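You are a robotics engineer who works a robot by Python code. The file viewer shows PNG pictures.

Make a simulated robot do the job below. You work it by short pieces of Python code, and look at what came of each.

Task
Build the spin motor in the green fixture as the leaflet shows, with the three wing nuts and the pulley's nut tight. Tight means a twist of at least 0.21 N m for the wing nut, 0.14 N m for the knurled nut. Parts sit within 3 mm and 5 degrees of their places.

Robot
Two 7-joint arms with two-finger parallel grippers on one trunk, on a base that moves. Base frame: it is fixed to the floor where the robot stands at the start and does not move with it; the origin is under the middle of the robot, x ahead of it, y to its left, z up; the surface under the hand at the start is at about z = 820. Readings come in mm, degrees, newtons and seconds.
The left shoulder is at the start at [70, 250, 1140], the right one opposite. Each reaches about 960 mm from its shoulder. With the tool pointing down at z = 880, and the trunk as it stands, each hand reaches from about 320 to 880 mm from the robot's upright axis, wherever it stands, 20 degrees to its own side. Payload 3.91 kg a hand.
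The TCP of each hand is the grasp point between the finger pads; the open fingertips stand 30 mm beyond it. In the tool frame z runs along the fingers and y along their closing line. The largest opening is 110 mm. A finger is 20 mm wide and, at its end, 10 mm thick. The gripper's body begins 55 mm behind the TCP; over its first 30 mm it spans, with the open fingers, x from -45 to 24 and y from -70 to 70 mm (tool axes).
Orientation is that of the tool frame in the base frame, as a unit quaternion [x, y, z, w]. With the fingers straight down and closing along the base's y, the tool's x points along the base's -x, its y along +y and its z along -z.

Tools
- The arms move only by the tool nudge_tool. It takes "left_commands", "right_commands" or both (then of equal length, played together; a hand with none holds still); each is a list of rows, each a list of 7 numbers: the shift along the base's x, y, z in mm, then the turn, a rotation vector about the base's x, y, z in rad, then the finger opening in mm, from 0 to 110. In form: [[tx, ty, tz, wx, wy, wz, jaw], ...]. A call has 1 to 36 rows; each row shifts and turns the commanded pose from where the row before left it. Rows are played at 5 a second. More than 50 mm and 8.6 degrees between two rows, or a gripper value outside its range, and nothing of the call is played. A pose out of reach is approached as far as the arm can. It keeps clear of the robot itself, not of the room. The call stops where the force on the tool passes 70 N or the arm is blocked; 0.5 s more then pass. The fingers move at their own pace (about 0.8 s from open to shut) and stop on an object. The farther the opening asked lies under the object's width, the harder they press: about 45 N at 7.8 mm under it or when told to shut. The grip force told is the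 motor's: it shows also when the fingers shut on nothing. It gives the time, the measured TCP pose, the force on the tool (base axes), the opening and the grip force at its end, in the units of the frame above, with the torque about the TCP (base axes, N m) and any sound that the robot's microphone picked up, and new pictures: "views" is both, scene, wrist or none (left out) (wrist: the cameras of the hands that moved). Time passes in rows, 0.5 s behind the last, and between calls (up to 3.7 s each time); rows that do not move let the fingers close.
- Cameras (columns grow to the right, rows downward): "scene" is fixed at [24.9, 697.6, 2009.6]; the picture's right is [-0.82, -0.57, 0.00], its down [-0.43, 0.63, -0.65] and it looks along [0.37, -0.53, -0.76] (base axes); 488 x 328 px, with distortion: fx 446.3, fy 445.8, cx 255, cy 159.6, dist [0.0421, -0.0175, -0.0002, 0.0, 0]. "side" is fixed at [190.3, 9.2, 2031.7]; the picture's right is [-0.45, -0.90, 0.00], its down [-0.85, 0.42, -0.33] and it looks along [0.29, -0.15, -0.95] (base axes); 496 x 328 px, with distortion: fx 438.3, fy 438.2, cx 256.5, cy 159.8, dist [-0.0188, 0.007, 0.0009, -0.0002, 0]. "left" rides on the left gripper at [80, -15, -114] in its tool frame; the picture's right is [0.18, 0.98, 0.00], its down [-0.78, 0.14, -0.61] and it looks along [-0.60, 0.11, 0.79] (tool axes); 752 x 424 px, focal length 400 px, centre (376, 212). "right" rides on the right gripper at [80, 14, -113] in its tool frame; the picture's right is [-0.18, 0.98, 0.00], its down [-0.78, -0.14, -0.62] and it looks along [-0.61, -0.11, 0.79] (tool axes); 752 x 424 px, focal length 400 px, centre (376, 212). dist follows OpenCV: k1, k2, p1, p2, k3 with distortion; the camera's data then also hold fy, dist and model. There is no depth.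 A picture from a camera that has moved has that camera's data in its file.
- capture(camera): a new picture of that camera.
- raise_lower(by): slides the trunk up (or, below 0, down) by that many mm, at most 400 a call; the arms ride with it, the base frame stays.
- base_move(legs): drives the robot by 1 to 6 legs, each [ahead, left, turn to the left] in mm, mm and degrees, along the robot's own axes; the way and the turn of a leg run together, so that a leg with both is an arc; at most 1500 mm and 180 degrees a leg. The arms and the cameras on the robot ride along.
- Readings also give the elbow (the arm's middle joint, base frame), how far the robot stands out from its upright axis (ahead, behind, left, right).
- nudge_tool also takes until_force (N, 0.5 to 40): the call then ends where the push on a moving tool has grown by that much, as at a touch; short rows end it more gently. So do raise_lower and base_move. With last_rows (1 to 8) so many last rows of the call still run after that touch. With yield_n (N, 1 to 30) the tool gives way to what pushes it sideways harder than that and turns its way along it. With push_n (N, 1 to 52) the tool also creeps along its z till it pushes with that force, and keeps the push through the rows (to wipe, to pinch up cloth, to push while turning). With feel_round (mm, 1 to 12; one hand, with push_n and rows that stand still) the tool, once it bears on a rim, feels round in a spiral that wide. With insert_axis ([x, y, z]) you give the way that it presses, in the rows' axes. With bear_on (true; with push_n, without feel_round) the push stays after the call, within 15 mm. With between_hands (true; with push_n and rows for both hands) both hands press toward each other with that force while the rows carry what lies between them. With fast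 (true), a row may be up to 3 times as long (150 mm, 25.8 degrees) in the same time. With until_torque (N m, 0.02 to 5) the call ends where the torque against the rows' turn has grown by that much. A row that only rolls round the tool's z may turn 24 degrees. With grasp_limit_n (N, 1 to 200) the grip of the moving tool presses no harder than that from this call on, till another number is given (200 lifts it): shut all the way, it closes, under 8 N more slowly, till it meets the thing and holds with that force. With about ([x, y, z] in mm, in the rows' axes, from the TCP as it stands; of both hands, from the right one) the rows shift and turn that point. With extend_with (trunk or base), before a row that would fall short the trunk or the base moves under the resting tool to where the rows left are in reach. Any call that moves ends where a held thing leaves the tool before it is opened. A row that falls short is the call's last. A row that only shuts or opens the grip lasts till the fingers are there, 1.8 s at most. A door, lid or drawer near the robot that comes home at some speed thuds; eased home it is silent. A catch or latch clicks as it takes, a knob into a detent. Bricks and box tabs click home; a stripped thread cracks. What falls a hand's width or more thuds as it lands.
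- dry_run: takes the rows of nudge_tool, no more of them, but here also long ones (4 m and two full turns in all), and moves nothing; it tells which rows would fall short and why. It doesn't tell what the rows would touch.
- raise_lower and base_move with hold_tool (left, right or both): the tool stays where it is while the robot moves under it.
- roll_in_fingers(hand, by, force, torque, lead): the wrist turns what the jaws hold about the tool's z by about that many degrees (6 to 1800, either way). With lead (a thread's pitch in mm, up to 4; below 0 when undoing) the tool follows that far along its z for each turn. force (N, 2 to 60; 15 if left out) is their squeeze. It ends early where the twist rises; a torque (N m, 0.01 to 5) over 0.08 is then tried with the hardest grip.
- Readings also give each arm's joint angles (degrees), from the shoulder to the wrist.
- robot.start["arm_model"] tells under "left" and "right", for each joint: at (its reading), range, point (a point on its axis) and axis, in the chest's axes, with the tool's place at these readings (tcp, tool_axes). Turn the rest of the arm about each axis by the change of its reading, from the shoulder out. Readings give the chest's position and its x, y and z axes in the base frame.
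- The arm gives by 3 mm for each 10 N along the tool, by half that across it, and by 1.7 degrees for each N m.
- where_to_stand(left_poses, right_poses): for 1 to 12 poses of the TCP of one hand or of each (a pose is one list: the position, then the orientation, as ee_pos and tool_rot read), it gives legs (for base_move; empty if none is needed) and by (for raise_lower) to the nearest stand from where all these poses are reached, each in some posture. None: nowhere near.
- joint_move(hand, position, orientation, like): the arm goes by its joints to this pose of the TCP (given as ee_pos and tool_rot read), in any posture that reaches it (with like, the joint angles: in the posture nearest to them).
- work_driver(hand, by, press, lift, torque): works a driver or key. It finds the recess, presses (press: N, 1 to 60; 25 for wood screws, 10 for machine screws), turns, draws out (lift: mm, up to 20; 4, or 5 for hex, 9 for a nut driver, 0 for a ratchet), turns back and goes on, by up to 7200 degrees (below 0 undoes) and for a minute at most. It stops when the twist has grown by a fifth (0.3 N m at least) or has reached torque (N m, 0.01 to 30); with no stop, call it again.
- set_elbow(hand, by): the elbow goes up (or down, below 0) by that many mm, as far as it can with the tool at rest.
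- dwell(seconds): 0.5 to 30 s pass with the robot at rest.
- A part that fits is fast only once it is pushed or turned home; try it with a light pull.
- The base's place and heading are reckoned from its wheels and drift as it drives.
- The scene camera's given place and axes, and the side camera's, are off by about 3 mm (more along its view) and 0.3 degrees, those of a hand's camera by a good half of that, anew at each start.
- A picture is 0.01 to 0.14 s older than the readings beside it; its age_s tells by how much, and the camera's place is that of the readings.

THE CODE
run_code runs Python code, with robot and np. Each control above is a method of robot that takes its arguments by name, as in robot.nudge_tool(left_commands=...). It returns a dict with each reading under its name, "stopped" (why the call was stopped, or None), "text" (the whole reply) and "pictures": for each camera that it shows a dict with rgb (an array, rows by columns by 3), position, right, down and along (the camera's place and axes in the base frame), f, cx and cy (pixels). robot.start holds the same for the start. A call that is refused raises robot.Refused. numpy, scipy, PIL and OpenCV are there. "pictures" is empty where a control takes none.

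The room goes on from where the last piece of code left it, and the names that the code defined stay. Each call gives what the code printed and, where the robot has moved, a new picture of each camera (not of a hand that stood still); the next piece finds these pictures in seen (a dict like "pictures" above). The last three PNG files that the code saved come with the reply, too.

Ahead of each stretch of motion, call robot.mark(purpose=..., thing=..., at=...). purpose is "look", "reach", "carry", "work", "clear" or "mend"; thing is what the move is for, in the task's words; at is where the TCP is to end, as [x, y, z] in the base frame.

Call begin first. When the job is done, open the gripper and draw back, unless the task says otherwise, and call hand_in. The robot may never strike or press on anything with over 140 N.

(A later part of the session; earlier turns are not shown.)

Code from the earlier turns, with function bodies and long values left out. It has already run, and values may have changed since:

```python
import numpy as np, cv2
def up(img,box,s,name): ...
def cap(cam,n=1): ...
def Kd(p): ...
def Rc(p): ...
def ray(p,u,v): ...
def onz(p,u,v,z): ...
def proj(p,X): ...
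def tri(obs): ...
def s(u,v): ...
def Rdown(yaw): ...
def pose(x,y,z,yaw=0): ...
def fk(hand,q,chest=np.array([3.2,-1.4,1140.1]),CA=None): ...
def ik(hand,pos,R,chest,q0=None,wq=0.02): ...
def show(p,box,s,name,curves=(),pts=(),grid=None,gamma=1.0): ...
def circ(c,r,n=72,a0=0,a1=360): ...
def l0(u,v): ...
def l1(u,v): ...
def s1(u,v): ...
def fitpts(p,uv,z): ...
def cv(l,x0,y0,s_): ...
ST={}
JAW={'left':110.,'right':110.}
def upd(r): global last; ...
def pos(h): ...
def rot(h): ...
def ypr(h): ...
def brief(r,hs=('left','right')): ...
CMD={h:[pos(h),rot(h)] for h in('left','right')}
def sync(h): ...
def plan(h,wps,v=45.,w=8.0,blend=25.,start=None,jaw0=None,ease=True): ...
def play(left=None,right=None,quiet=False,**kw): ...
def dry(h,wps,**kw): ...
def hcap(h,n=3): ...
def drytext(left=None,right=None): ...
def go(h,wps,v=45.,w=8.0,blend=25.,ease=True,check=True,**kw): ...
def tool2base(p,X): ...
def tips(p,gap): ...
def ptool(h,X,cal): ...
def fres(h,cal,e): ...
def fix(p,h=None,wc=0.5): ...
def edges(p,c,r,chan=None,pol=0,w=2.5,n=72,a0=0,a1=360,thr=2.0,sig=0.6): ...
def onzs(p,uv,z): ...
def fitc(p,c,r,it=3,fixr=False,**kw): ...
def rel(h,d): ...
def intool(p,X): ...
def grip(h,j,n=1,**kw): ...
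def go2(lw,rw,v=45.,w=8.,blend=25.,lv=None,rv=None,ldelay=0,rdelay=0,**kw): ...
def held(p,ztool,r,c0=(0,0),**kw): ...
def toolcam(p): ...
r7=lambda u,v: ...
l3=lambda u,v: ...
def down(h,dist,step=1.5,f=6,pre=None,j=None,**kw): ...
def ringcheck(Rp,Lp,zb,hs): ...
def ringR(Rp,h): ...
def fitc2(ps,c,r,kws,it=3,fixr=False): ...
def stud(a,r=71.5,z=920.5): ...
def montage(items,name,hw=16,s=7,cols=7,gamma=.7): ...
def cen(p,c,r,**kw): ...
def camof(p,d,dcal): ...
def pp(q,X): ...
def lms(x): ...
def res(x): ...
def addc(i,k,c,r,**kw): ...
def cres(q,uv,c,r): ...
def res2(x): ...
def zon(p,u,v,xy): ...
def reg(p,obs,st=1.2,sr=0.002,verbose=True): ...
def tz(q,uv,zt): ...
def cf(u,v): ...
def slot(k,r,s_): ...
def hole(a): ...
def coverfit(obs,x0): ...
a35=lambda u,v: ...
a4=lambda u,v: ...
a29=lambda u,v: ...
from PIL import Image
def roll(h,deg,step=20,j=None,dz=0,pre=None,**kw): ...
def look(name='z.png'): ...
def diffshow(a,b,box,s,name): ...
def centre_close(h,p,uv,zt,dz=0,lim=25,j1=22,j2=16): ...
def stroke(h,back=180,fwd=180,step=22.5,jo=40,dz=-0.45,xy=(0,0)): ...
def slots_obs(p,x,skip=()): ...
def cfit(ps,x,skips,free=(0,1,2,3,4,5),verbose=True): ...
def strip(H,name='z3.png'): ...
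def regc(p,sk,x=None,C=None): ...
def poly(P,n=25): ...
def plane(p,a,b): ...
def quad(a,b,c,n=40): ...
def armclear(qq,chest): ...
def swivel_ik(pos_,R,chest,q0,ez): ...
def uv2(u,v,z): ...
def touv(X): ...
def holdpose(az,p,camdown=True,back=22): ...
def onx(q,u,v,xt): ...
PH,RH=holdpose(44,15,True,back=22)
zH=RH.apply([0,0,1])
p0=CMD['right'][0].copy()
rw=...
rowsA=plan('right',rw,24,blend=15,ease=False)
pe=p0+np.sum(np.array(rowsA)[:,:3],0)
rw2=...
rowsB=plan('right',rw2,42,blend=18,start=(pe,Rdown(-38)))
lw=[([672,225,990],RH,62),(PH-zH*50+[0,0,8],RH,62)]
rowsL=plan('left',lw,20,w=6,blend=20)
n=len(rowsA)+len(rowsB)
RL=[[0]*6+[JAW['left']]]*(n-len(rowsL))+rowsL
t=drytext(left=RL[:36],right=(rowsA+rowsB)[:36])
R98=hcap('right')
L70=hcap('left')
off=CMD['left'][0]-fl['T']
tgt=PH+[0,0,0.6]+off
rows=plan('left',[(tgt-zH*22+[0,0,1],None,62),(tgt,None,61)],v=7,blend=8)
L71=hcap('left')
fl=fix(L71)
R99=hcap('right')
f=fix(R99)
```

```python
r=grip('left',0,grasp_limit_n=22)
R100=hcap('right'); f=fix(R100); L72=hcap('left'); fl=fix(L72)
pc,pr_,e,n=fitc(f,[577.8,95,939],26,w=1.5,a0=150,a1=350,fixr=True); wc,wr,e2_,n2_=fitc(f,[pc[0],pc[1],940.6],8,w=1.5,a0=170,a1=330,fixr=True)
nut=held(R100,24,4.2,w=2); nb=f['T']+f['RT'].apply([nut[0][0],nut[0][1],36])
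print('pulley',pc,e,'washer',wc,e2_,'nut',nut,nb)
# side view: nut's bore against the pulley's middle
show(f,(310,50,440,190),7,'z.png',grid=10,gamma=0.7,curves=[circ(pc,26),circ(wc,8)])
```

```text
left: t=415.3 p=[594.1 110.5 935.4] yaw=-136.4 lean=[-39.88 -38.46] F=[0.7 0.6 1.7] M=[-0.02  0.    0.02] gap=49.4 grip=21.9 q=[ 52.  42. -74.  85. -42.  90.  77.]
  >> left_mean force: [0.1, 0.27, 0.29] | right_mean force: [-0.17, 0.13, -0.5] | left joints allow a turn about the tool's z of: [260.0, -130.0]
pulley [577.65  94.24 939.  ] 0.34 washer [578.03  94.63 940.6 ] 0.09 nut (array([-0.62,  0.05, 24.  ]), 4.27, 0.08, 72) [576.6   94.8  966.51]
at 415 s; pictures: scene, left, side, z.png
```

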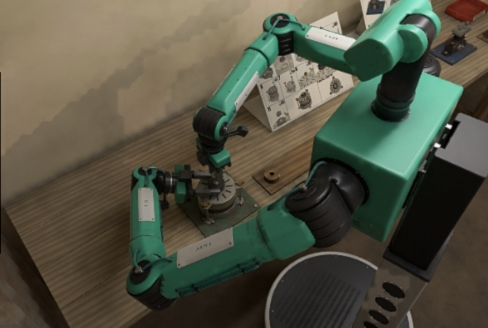

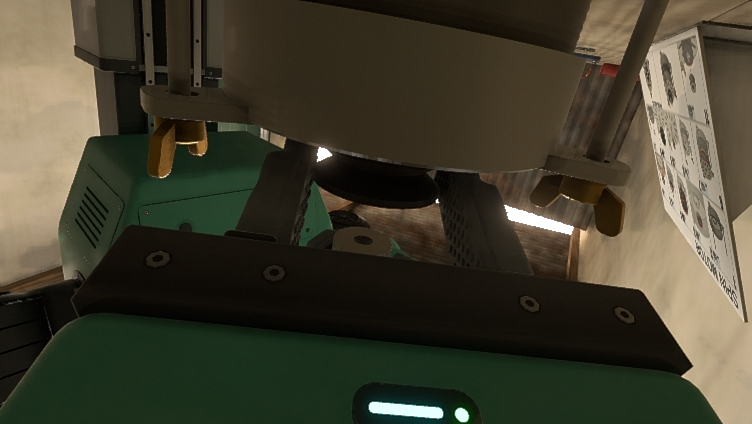

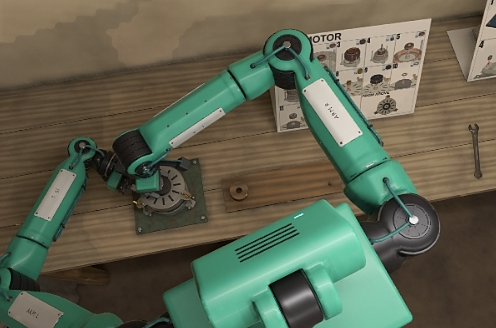

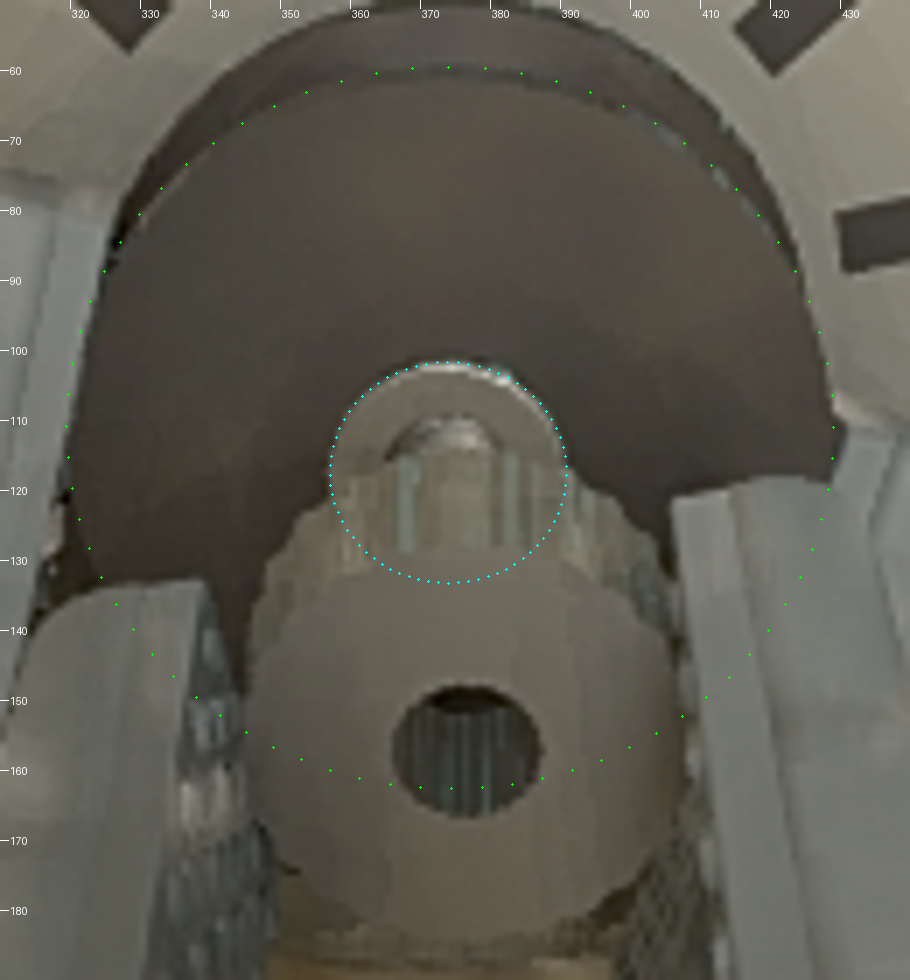

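```python
robot.mark(purpose='carry',thing='knurled nut onto the shaft',at=[578,94.5,981])
rows=[[0.7,0.05,-5,0,0,0,0],[0.6,0.05,-6,0,0,0,0],[0,0,-3,0,0,0,0]]+[[0,0,-1.2,0,0,0,0]]*10
r=play(right=rows,until_force=3)
def look2():
    p=hcap('right'); l=hcap('left'); f=fix(p); print('T',f['T'],'left F',ST['left_ft_force'],ST['left_moment'])
    show(f,(310,70,450,210),7,'z.png',grid=10,gamma=0.7)
    show(fix(l),(290,130,470,270),5.5,'z2.png',grid=10,gamma=0.6)
    return p,l
R101,L73=look2()
```

```text
right: t=417.9 p=[579.7  94.9 982.7] yaw=70.2 lean=[ 0.07 -0.09] F=[-0.8  0.  -0.8] M=[-0.01  0.02  0.02] gap=25.2 grip=16.2 q=[  87.    1. -100.   96.  -94.   81. -154.]
  >> right joints allow a turn about the tool's z of: [340.0, -10.0] | stopped in row 10 (right hand): the force on the tool changed by as much as was asked; the commanded pose now lies on the row's line, as far along as the tool got
  STOPPED: stopped in row 10 (right hand): the force on the tool changed by as much as was asked; the commanded pose now lies on the row's line, as far along as the tool got
T [578.95  94.51 982.41] left F [0.7, 0.1, 1.9] [0.0, -0.01, 0.02]
at 418 s; pictures: scene, right, side, z.png, z2.png
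```

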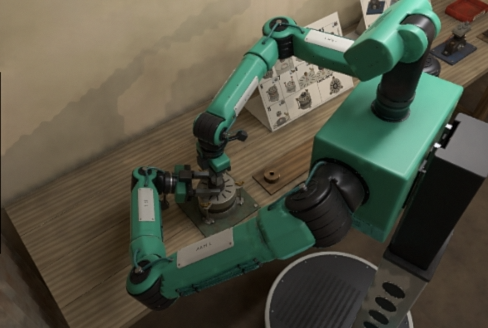

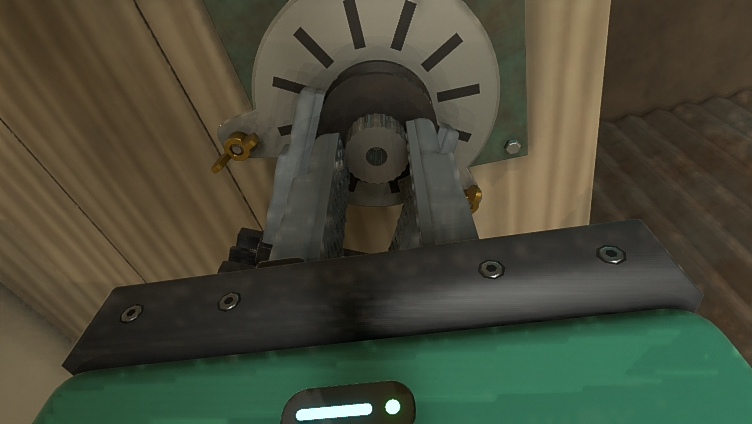

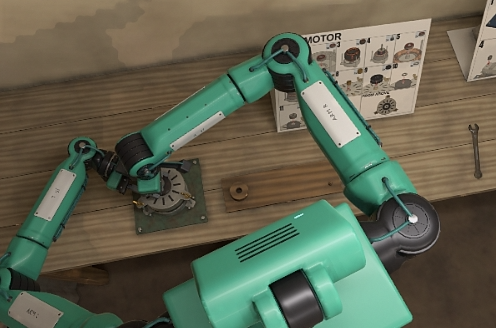

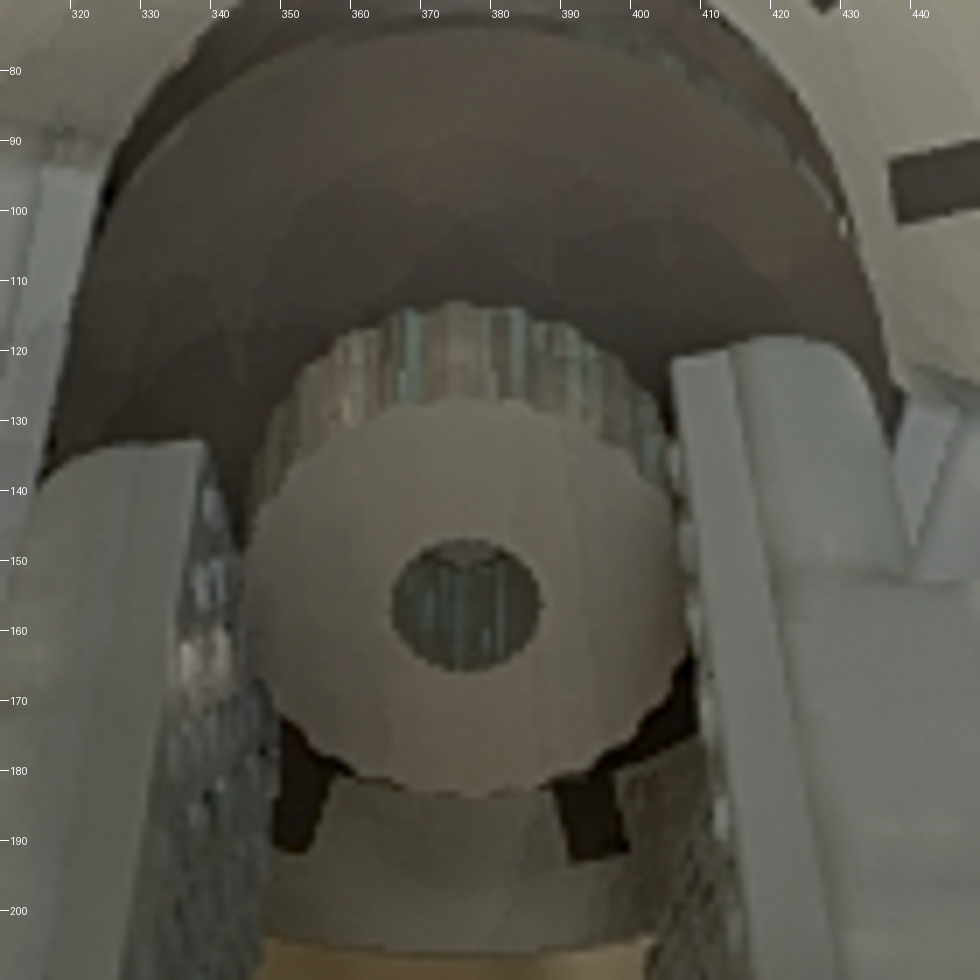

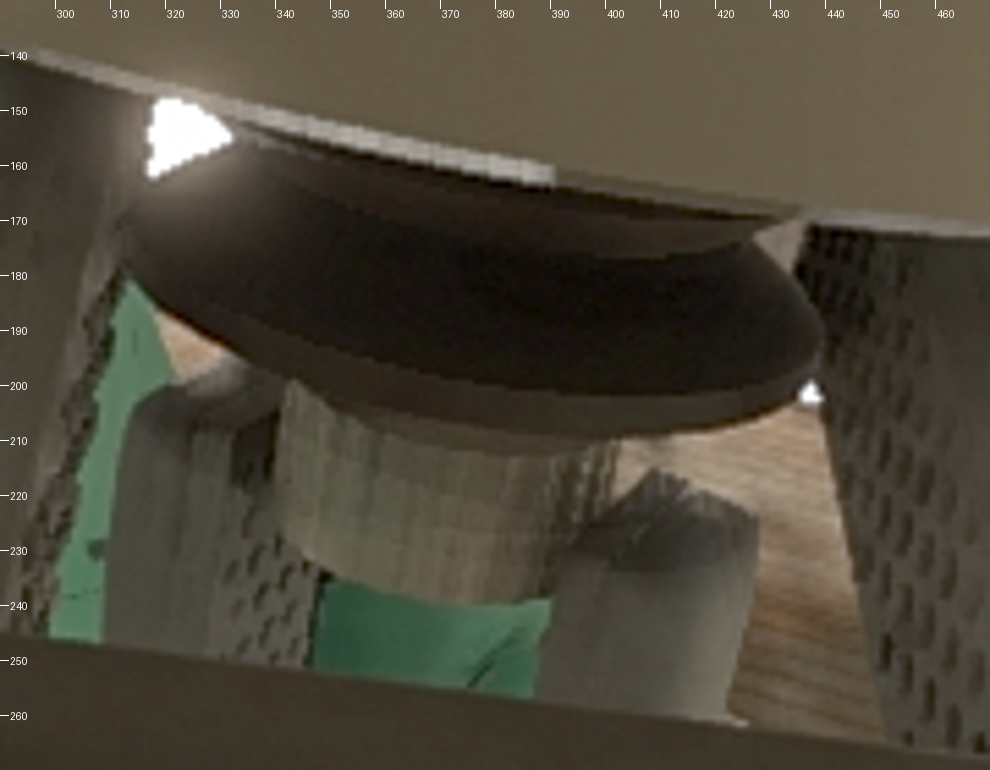

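```python
robot.mark(purpose='work',thing='screw the knurled nut down',at=[578.8,94.8,977])
r=play(right=roll('right',295,19),push_n=3.5,until_torque=0.1)
R102,L74=look2()
```

```text
right: t=421.6 p=[579.5  94.5 981.5] yaw=135.0 lean=[0.15 0.06] F=[-1.4  0.2  0.9] M=[0.01 0.04 0.04] gap=25.2 grip=16.7 q=[  76.    2.  -89.   96. -104.   92.  139.]
  >> right joints allow a turn about the tool's z of: [40.0, -310.0]
T [579.26  94.26 981.94] left F [2.1, 0.3, 1.3] [-0.01, 0.01, 0.01]
at 422 s; pictures: scene, right, side, z.png, z2.png
```

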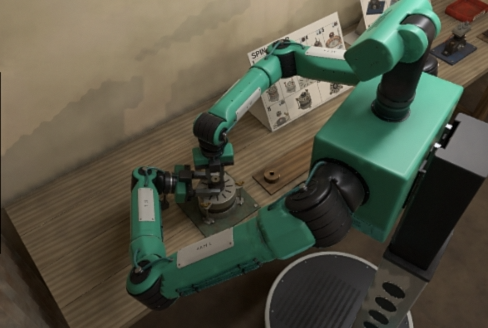

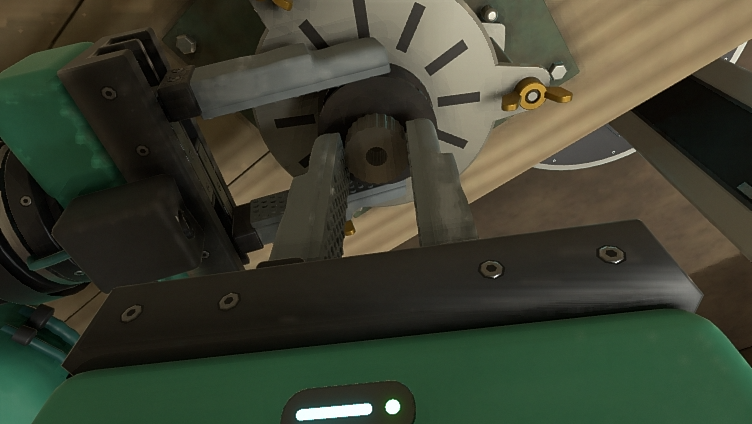

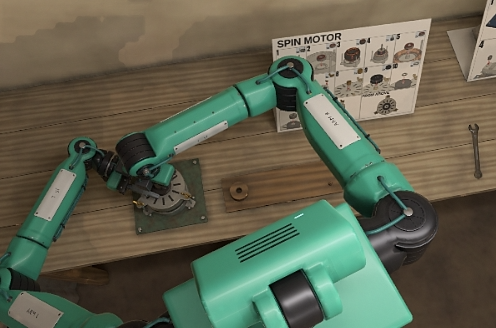

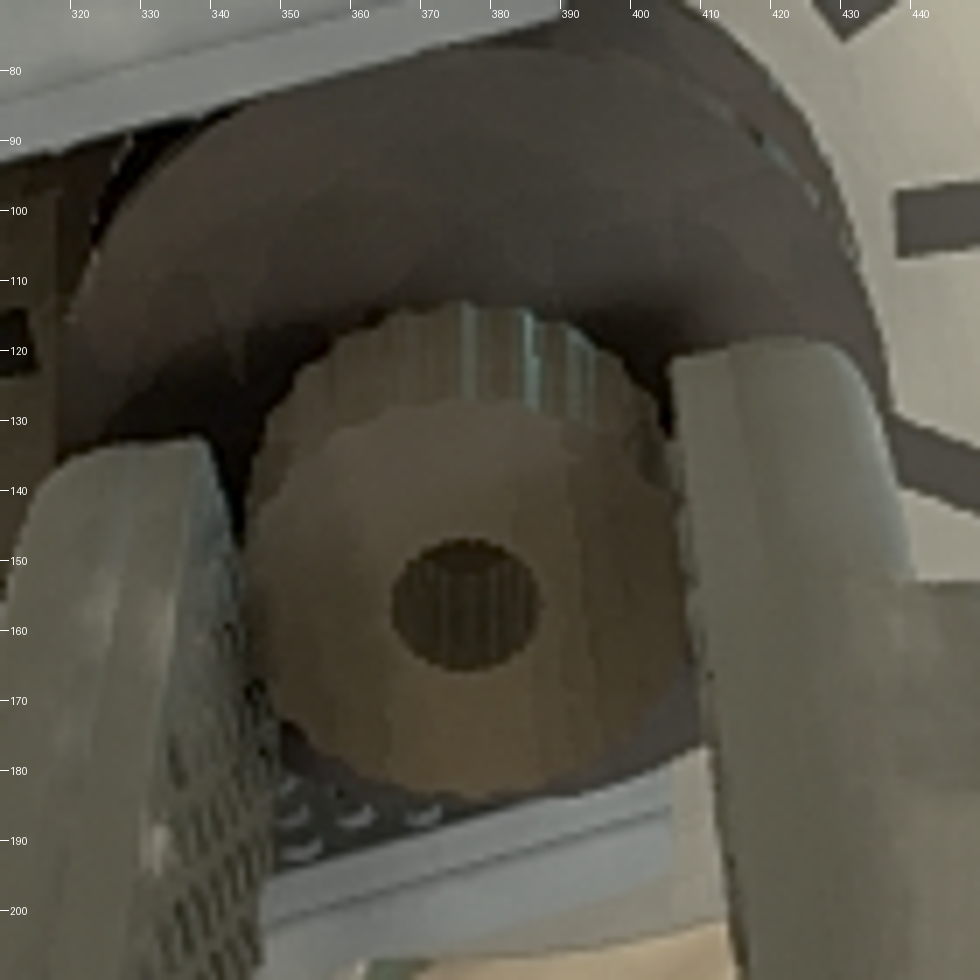

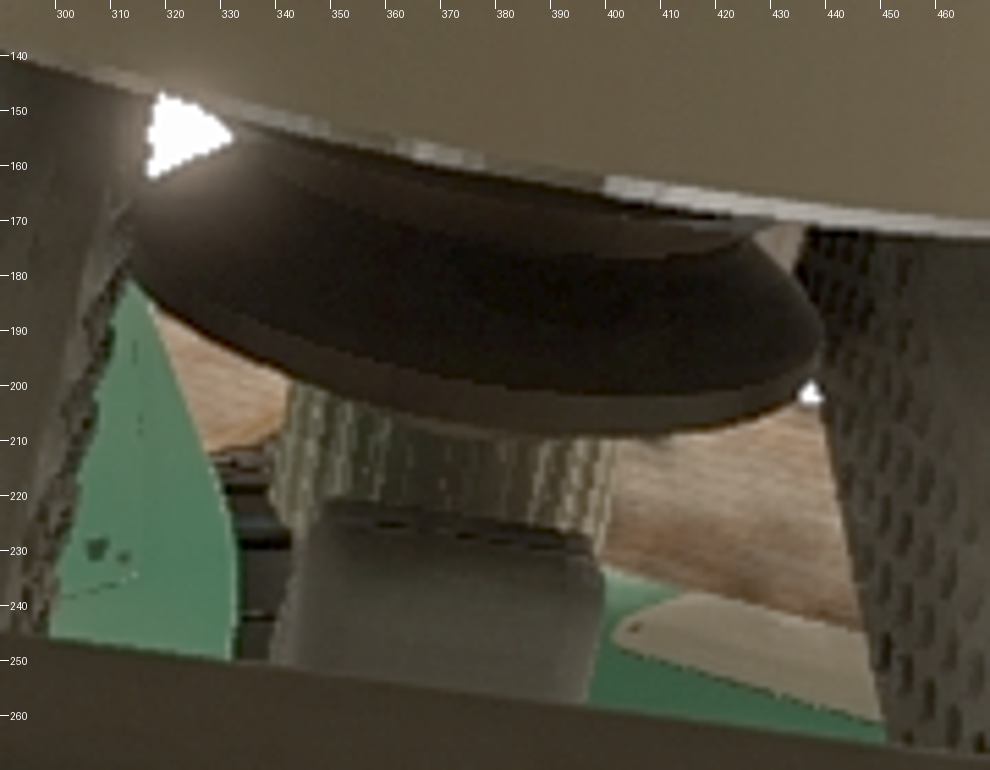

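```python
def regrip(h,back,jo=33,dz=0,xy=(0,0),**kw):
    rows=[[0,0,0,0,0,0,jo]]+roll(h,-back,23.5,j=jo)
    if dz or any(xy): rows+=[[xy[0],xy[1],dz,0,0,0,jo-3]]
    return play(**{h:rows+[[0,0,0,0,0,0,0]]},quiet=True,**kw)
HIST=[];HL=[]
for k in range(2):
    regrip('right',280,xy=(-0.3,0) if k==0 else (0,0))
    r=play(right=roll('right',280,21,j=0),push_n=1.5,until_torque=0.08)
    HIST.append(hcap('right',1)); HL.append(hcap('left',1)); print('   left',ST['left_ft_force'],ST['left_moment'])
    if r['stopped']: break
R103,L75=look2()
```

```text
right: t=429.0 p=[580.8  94.1 981.2] yaw=135.0 lean=[-0.11  0.04] F=[-1.4  0.4  0.8] M=[0.01 0.02 0.05] gap=24.6 grip=16.8 q=[  76.    2.  -89.   96. -104.   92.  139.]
  >> right joints allow a turn about the tool's z of: [40.0, -310.0]
   left [1.8, 1.0, 1.0] [-0.01, 0.07, -0.02]
right: t=436.5 p=[578.3  94.7 979.6] yaw=134.7 lean=[-0.17  0.19] F=[-2.8  0.3  2. ] M=[0.   0.03 0.  ] gap=25.0 grip=16.9 q=[  76.    2.  -89.   96. -104.   92.  139.]
  >> right joints allow a turn about the tool's z of: [40.0, -310.0]
   left [1.3, -0.6, 1.2] [-0.02, 0.0, 0.03]
T [577.07  94.7  979.73] left F [1.3, -0.6, 1.2] [-0.02, 0.0, 0.03]
at 436 s; pictures: scene, side, z.png, z2.png
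```

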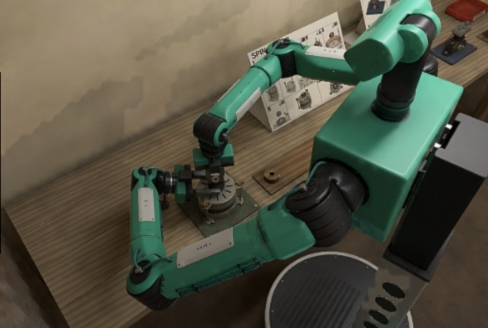

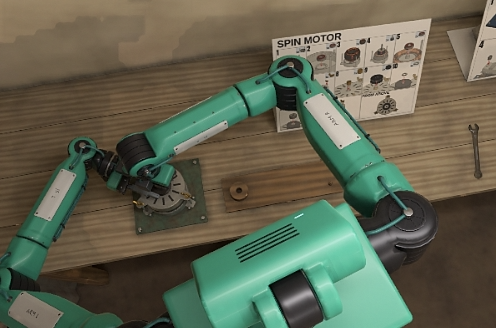

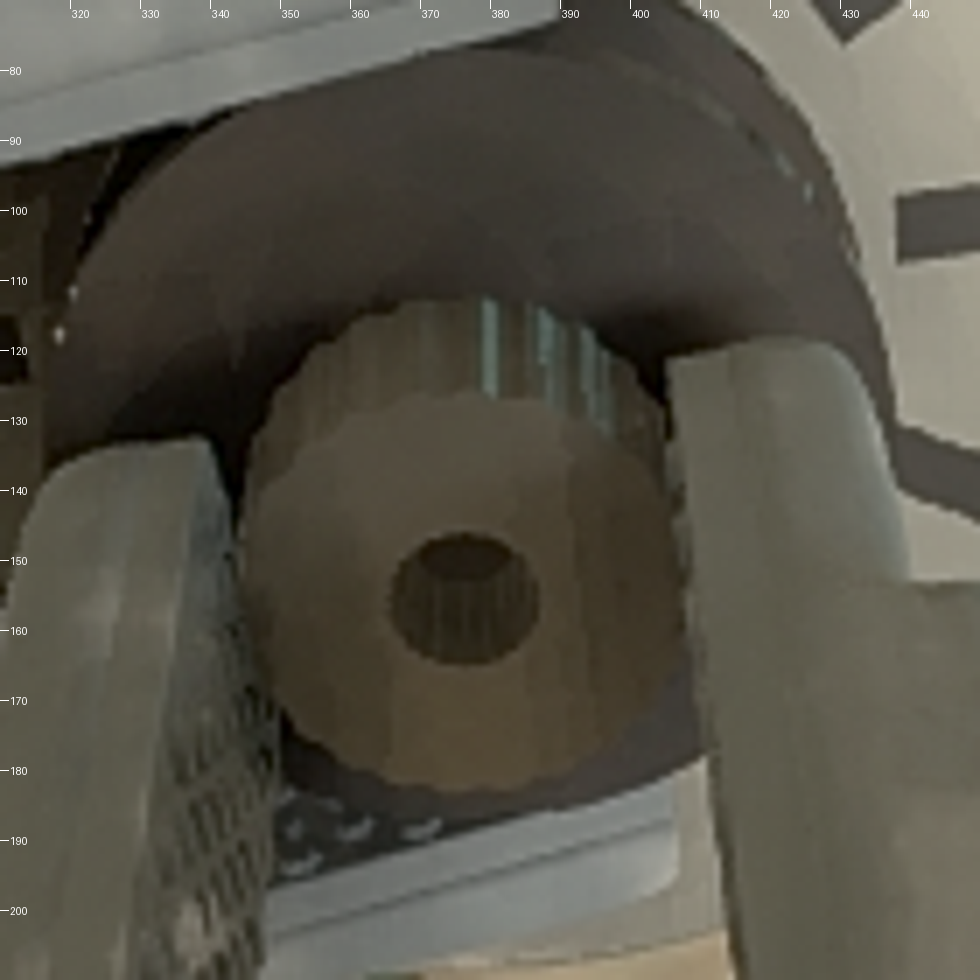

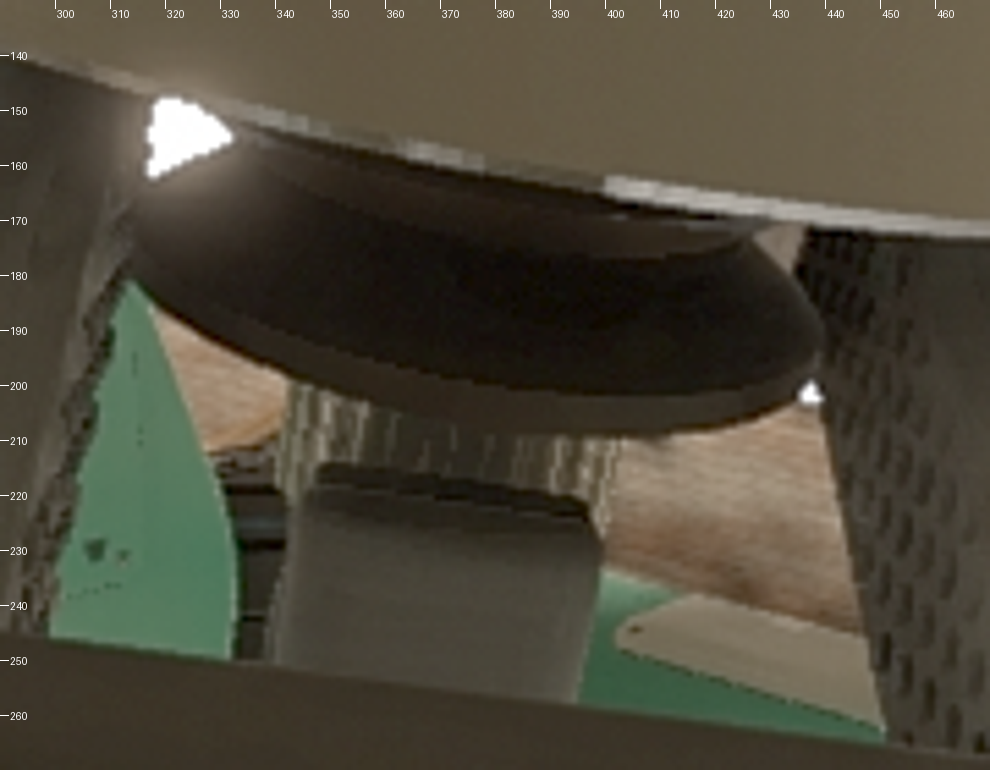

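```python
for k,stp in enumerate((21,16)):
    regrip('right',280,xy=(-0.3,0) if k==0 else (0,0))
    r=play(right=roll('right',280,stp,j=0),push_n=1.5,until_torque=0.08)
    HIST.append(hcap('right',1)); HL.append(hcap('left',1)); print('   left',ST['left_ft_force'],ST['left_moment'])
    if r['stopped']: break
R104,L76=look2()
```

```text
right: t=443.9 p=[578.5  94.6 976.9] yaw=135.0 lean=[0.15 0.06] F=[-0.3 -0.1  0.1] M=[0.04 0.02 0.  ] gap=25.1 grip=16.8 q=[  76.    2.  -89.   96. -104.   92.  139.]
  >> right joints allow a turn about the tool's z of: [40.0, -310.0]
   left [0.7, 0.8, 1.2] [-0.02, 0.0, 0.01]
right: t=452.1 p=[578.5  94.4 976.4] yaw=134.7 lean=[0.19 0.17] F=[ 2.1 -0.5  1. ] M=[ 0.03 -0.06  0.03] gap=24.5 grip=16.8 q=[  76.    2.  -89.   96. -104.   92.  140.]
  >> right joints allow a turn about the tool's z of: [40.0, -310.0]
   left [0.1, 1.4, 1.1] [-0.01, 0.04, -0.03]
T [577.77  93.93 976.4 ] left F [0.1, 1.4, 1.1] [-0.01, 0.04, -0.03]
at 452 s; pictures: scene, side, z.png, z2.png
```

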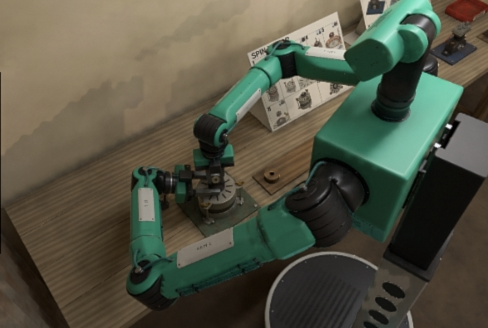

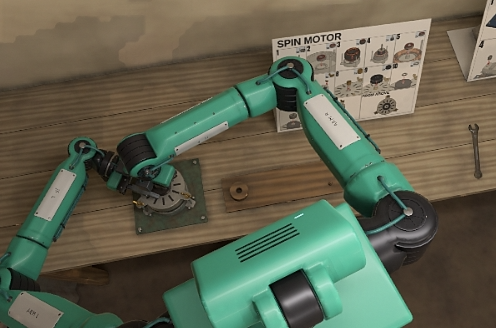

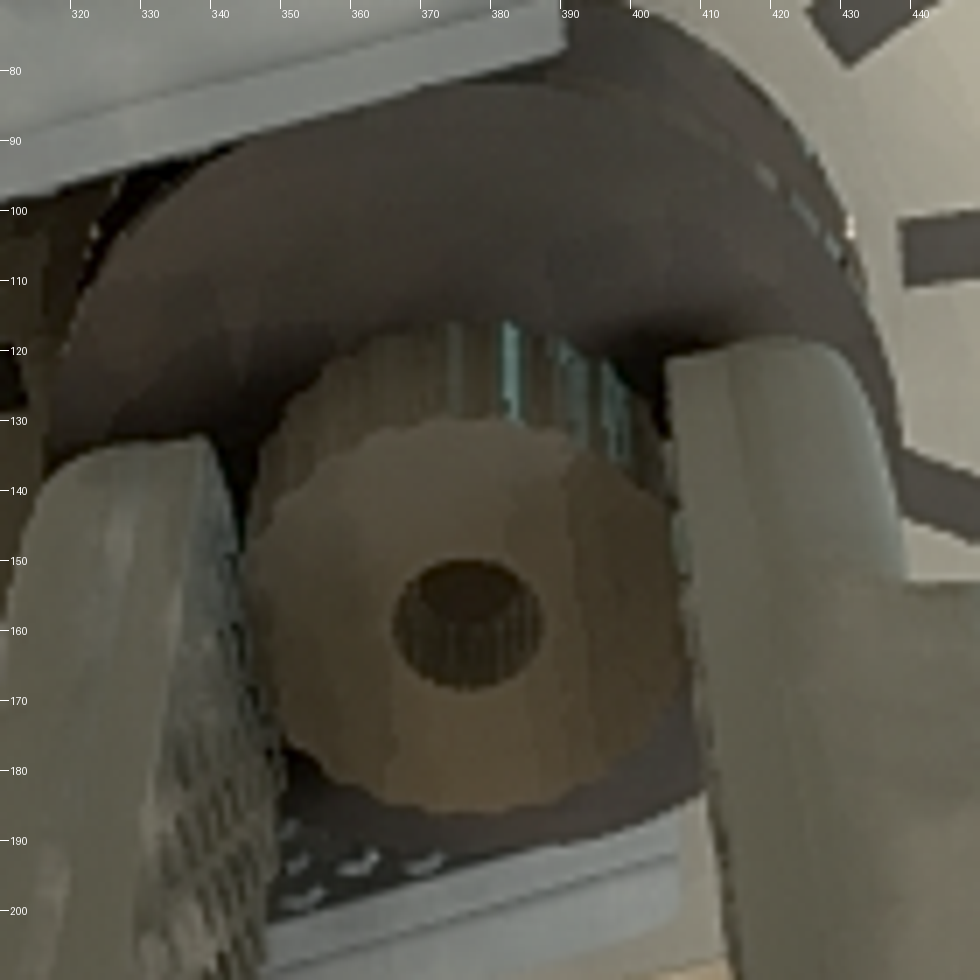

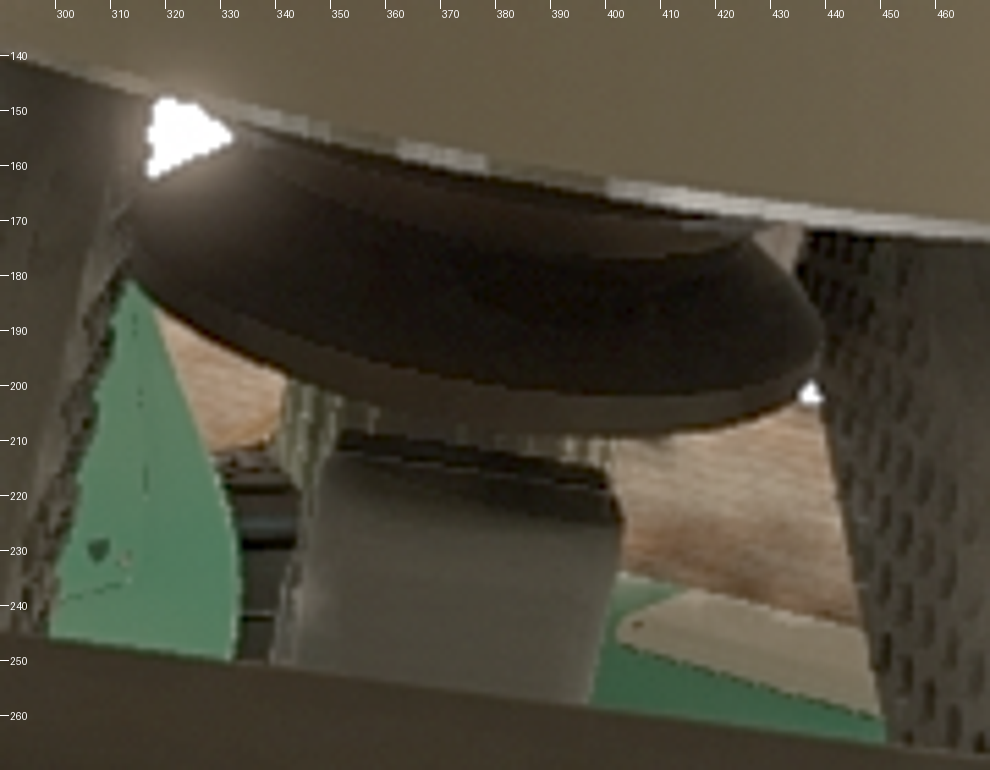

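```python
regrip('right',280,dz=1.0,xy=(0.3,-0.1))
r=play(right=roll('right',280,12,j=0),push_n=1.5,until_torque=0.08)
R105,L77=look2()
```

```text
right: t=464.4 p=[579.   93.7 977.3] yaw=134.7 lean=[0.19 0.17] F=[0.4 0.2 1.4] M=[ 0.08 -0.09  0.05] gap=24.5 grip=17.9 q=[  76.    2.  -89.   96. -104.   92.  140.]
  >> right joints allow a turn about the tool's z of: [40.0, -310.0]
T [577.87  93.62 977.13] left F [0.4, 0.7, 2.0] [0.0, 0.01, -0.04]
at 464 s; pictures: scene, side, z.png, z2.png
```

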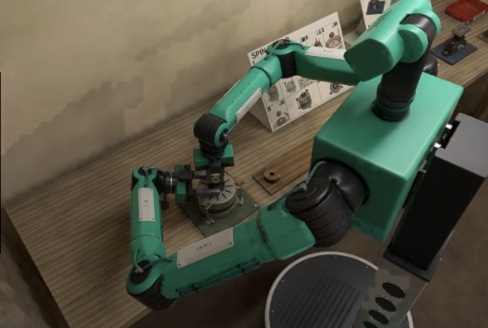

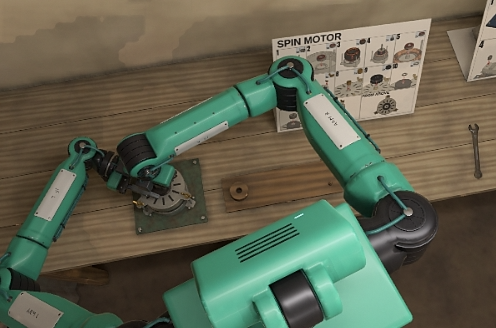

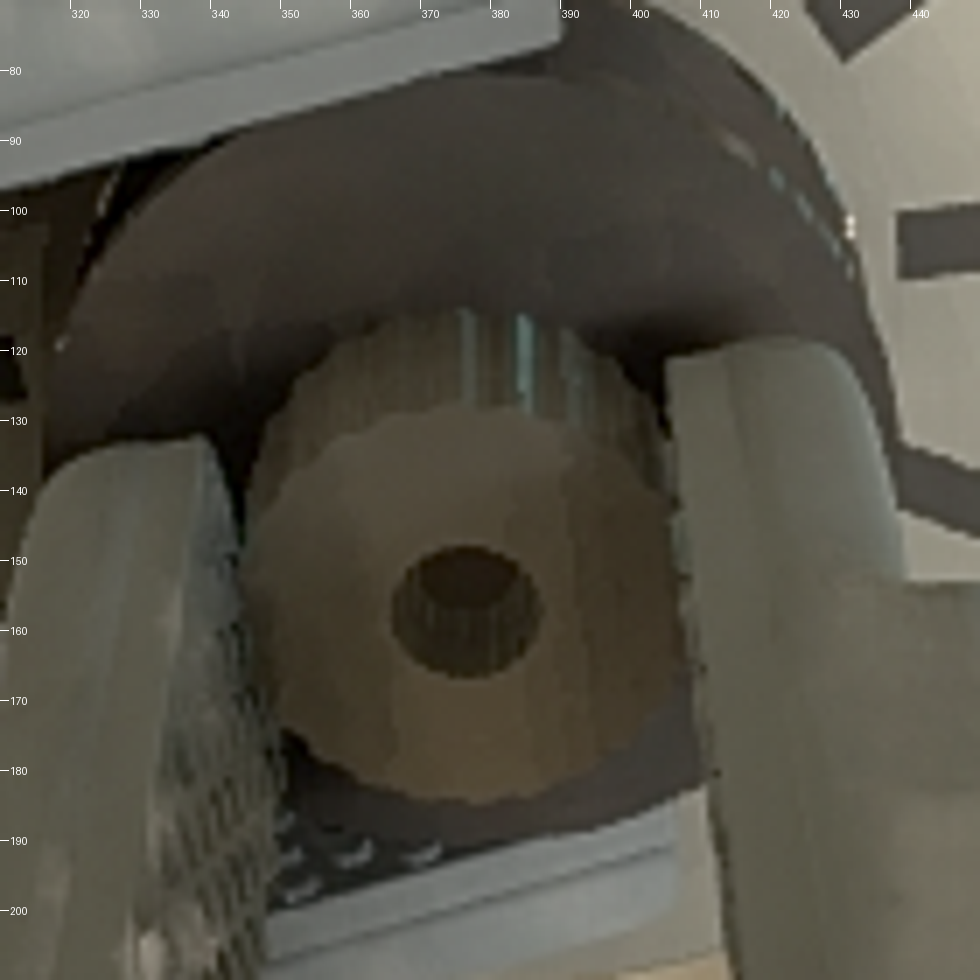

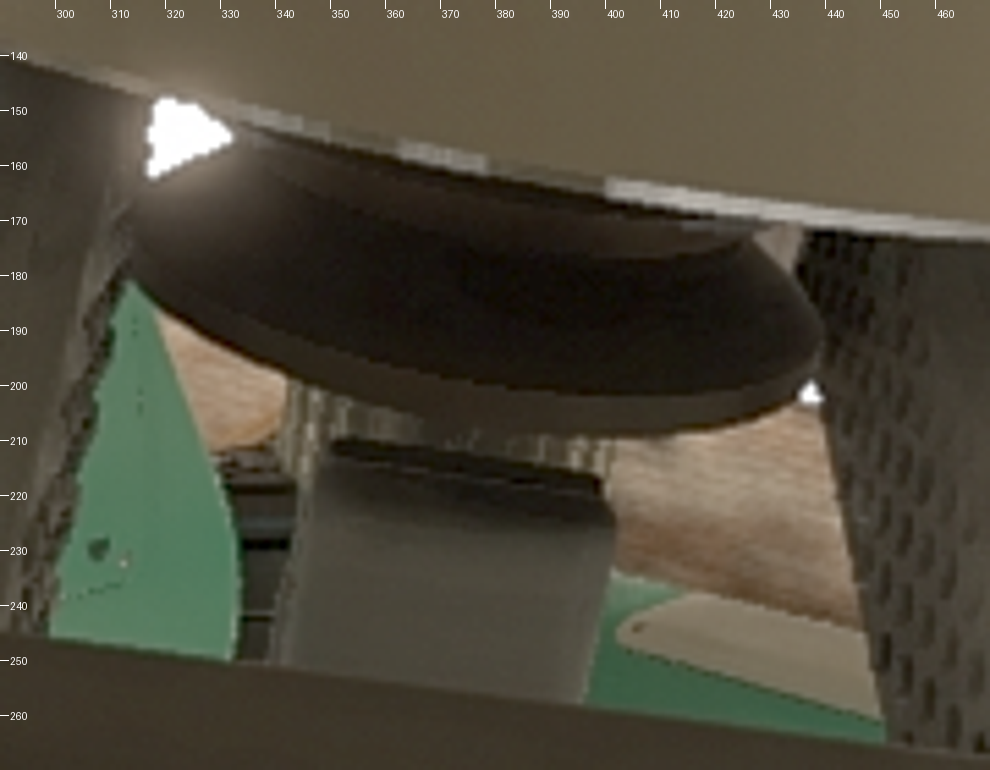

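```python
ims=[]
for p in [R101,R102]+HIST+[R105]:
    q=toolcam(p)
    h=held(p,23.5,4.25,c0=(-0.7,0),w=3)[0]
    out=[]
    # depth at which the pulley's far rim is coaxial with the nut
    g=p['rgb'].astype(float).mean(2)
    ims.append(show(p,(358,138,396,176),5,None,gamma=0.5))
    print(h.round(2),p['tcp'])
W=sum(i.width for i in ims); M=Image.new('RGB',(W,ims[0].height)); x=0
for i in ims: M.paste(i,(x,0)); x+=i.width
M.save('z3.png')
q=toolcam(R105)
def tcirc(x,y,zt,r): return circ([-x,y,-zt],r)
h=held(R105,23.5,4.25,c0=(-0.7,0),w=3)[0]
show(q,(310,60,450,210),7,'z.png',grid=10,gamma=0.55,curves=[tcirc(h[0],h[1],23.5,12.8),tcirc(h[0],h[1],35.5,12.8),tcirc(h[0],h[1],37.1,26),tcirc(h[0],h[1],40,26),tcirc(h[0],h[1],27,3.2)])
```

```text
[ 0.04  0.13 23.5 ] [579.7  94.9 982.7]
[ 0.05  0.12 23.5 ] [579.5  94.5 981.5]
[-0.19  0.1  23.5 ] [580.8  94.1 981.2]
[ 0.4  0.1 23.5] [578.3  94.7 979.6]
[-0.95  0.   23.5 ] [578.5  94.6 976.9]
[-1.19  0.03 23.5 ] [578.5  94.4 976.4]
[-0.39  0.05 23.5 ] [579.   93.7 977.3]
at 464 s; pictures: z3.png, z.png
```

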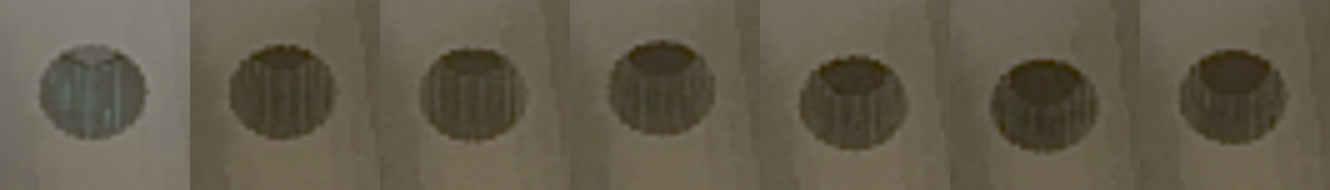

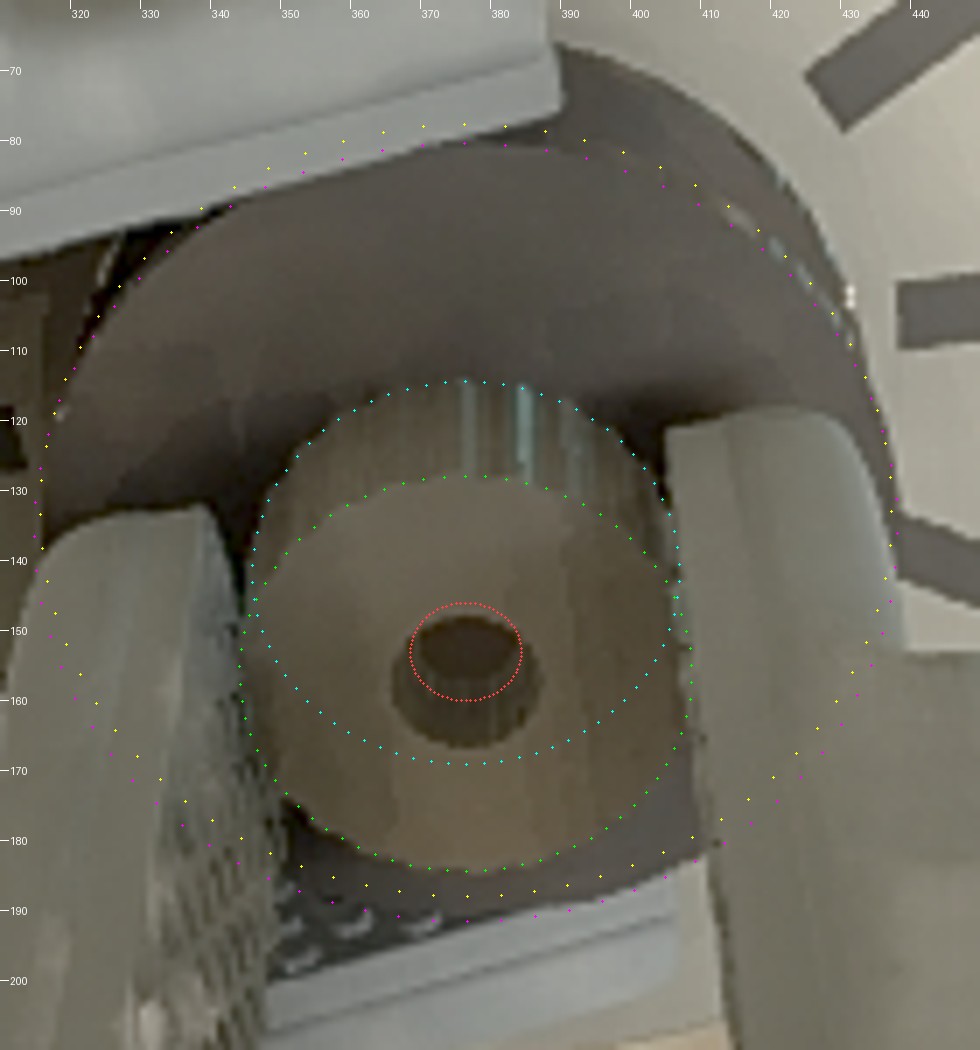

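```python
robot.mark(purpose='work',thing='tighten the knurled nut, holding the pulley down',at=[578.5,94.3,976])
rr=[[0,0,0,0,0,0,33]]+roll('right',-200,23,j=33)+[[0,0,0,0,0,0,0]]
ll=[[0]*7]*4+[[0,0,-0.5,0,0,0,0]]*6+[[0]*7]
r=play(left=ll,right=rr,grasp_limit_n=200)
r=play(right=[[0]*7]*5+roll('right',150,5,j=0),push_n=25,until_torque=0.28)
R106,L78=look2()
```

```text
left: t=467.6 p=[594.2 110.2 935.1] yaw=-136.5 lean=[-39.94 -38.53] F=[-0.1  0.3  9.4] M=[-0.06  0.15 -0.03] gap=49.3 grip=43.7 q=[ 52.  41. -74.  84. -42.  91.  77.]
right: t=467.6 p=[578.7  93.5 977.6] yaw=-25.5 lean=[ 0.22 -0.05] F=[1.8 1.1 0.2] M=[0.02 0.   0.03] gap=24.5 grip=44.7 q=[ 85.   1. -99.  96. -96.  82. -58.]
  >> left joints allow a turn about the tool's z of: [260.0, -130.0] | right joints allow a turn about the tool's z of: [240.0, -110.0]
right: t=476.1 p=[578.3  94.2 976.7] yaw=-175.1 lean=[0.44 0.36] F=[ 0.9 -0.5 22. ] M=[-0.05 -0.09  0.2 ] gap=24.6 grip=44.9 q=[  78.    2.  -92.   96. -103.   89.   90.]
  >> right joints allow a turn about the tool's z of: [90.0, -260.0]
T [577.15  93.97 976.49] left F [1.6, 1.5, 8.8] [-0.06, 0.1, -0.05]
at 476 s; pictures: scene, right, side, z.png, z2.png
```

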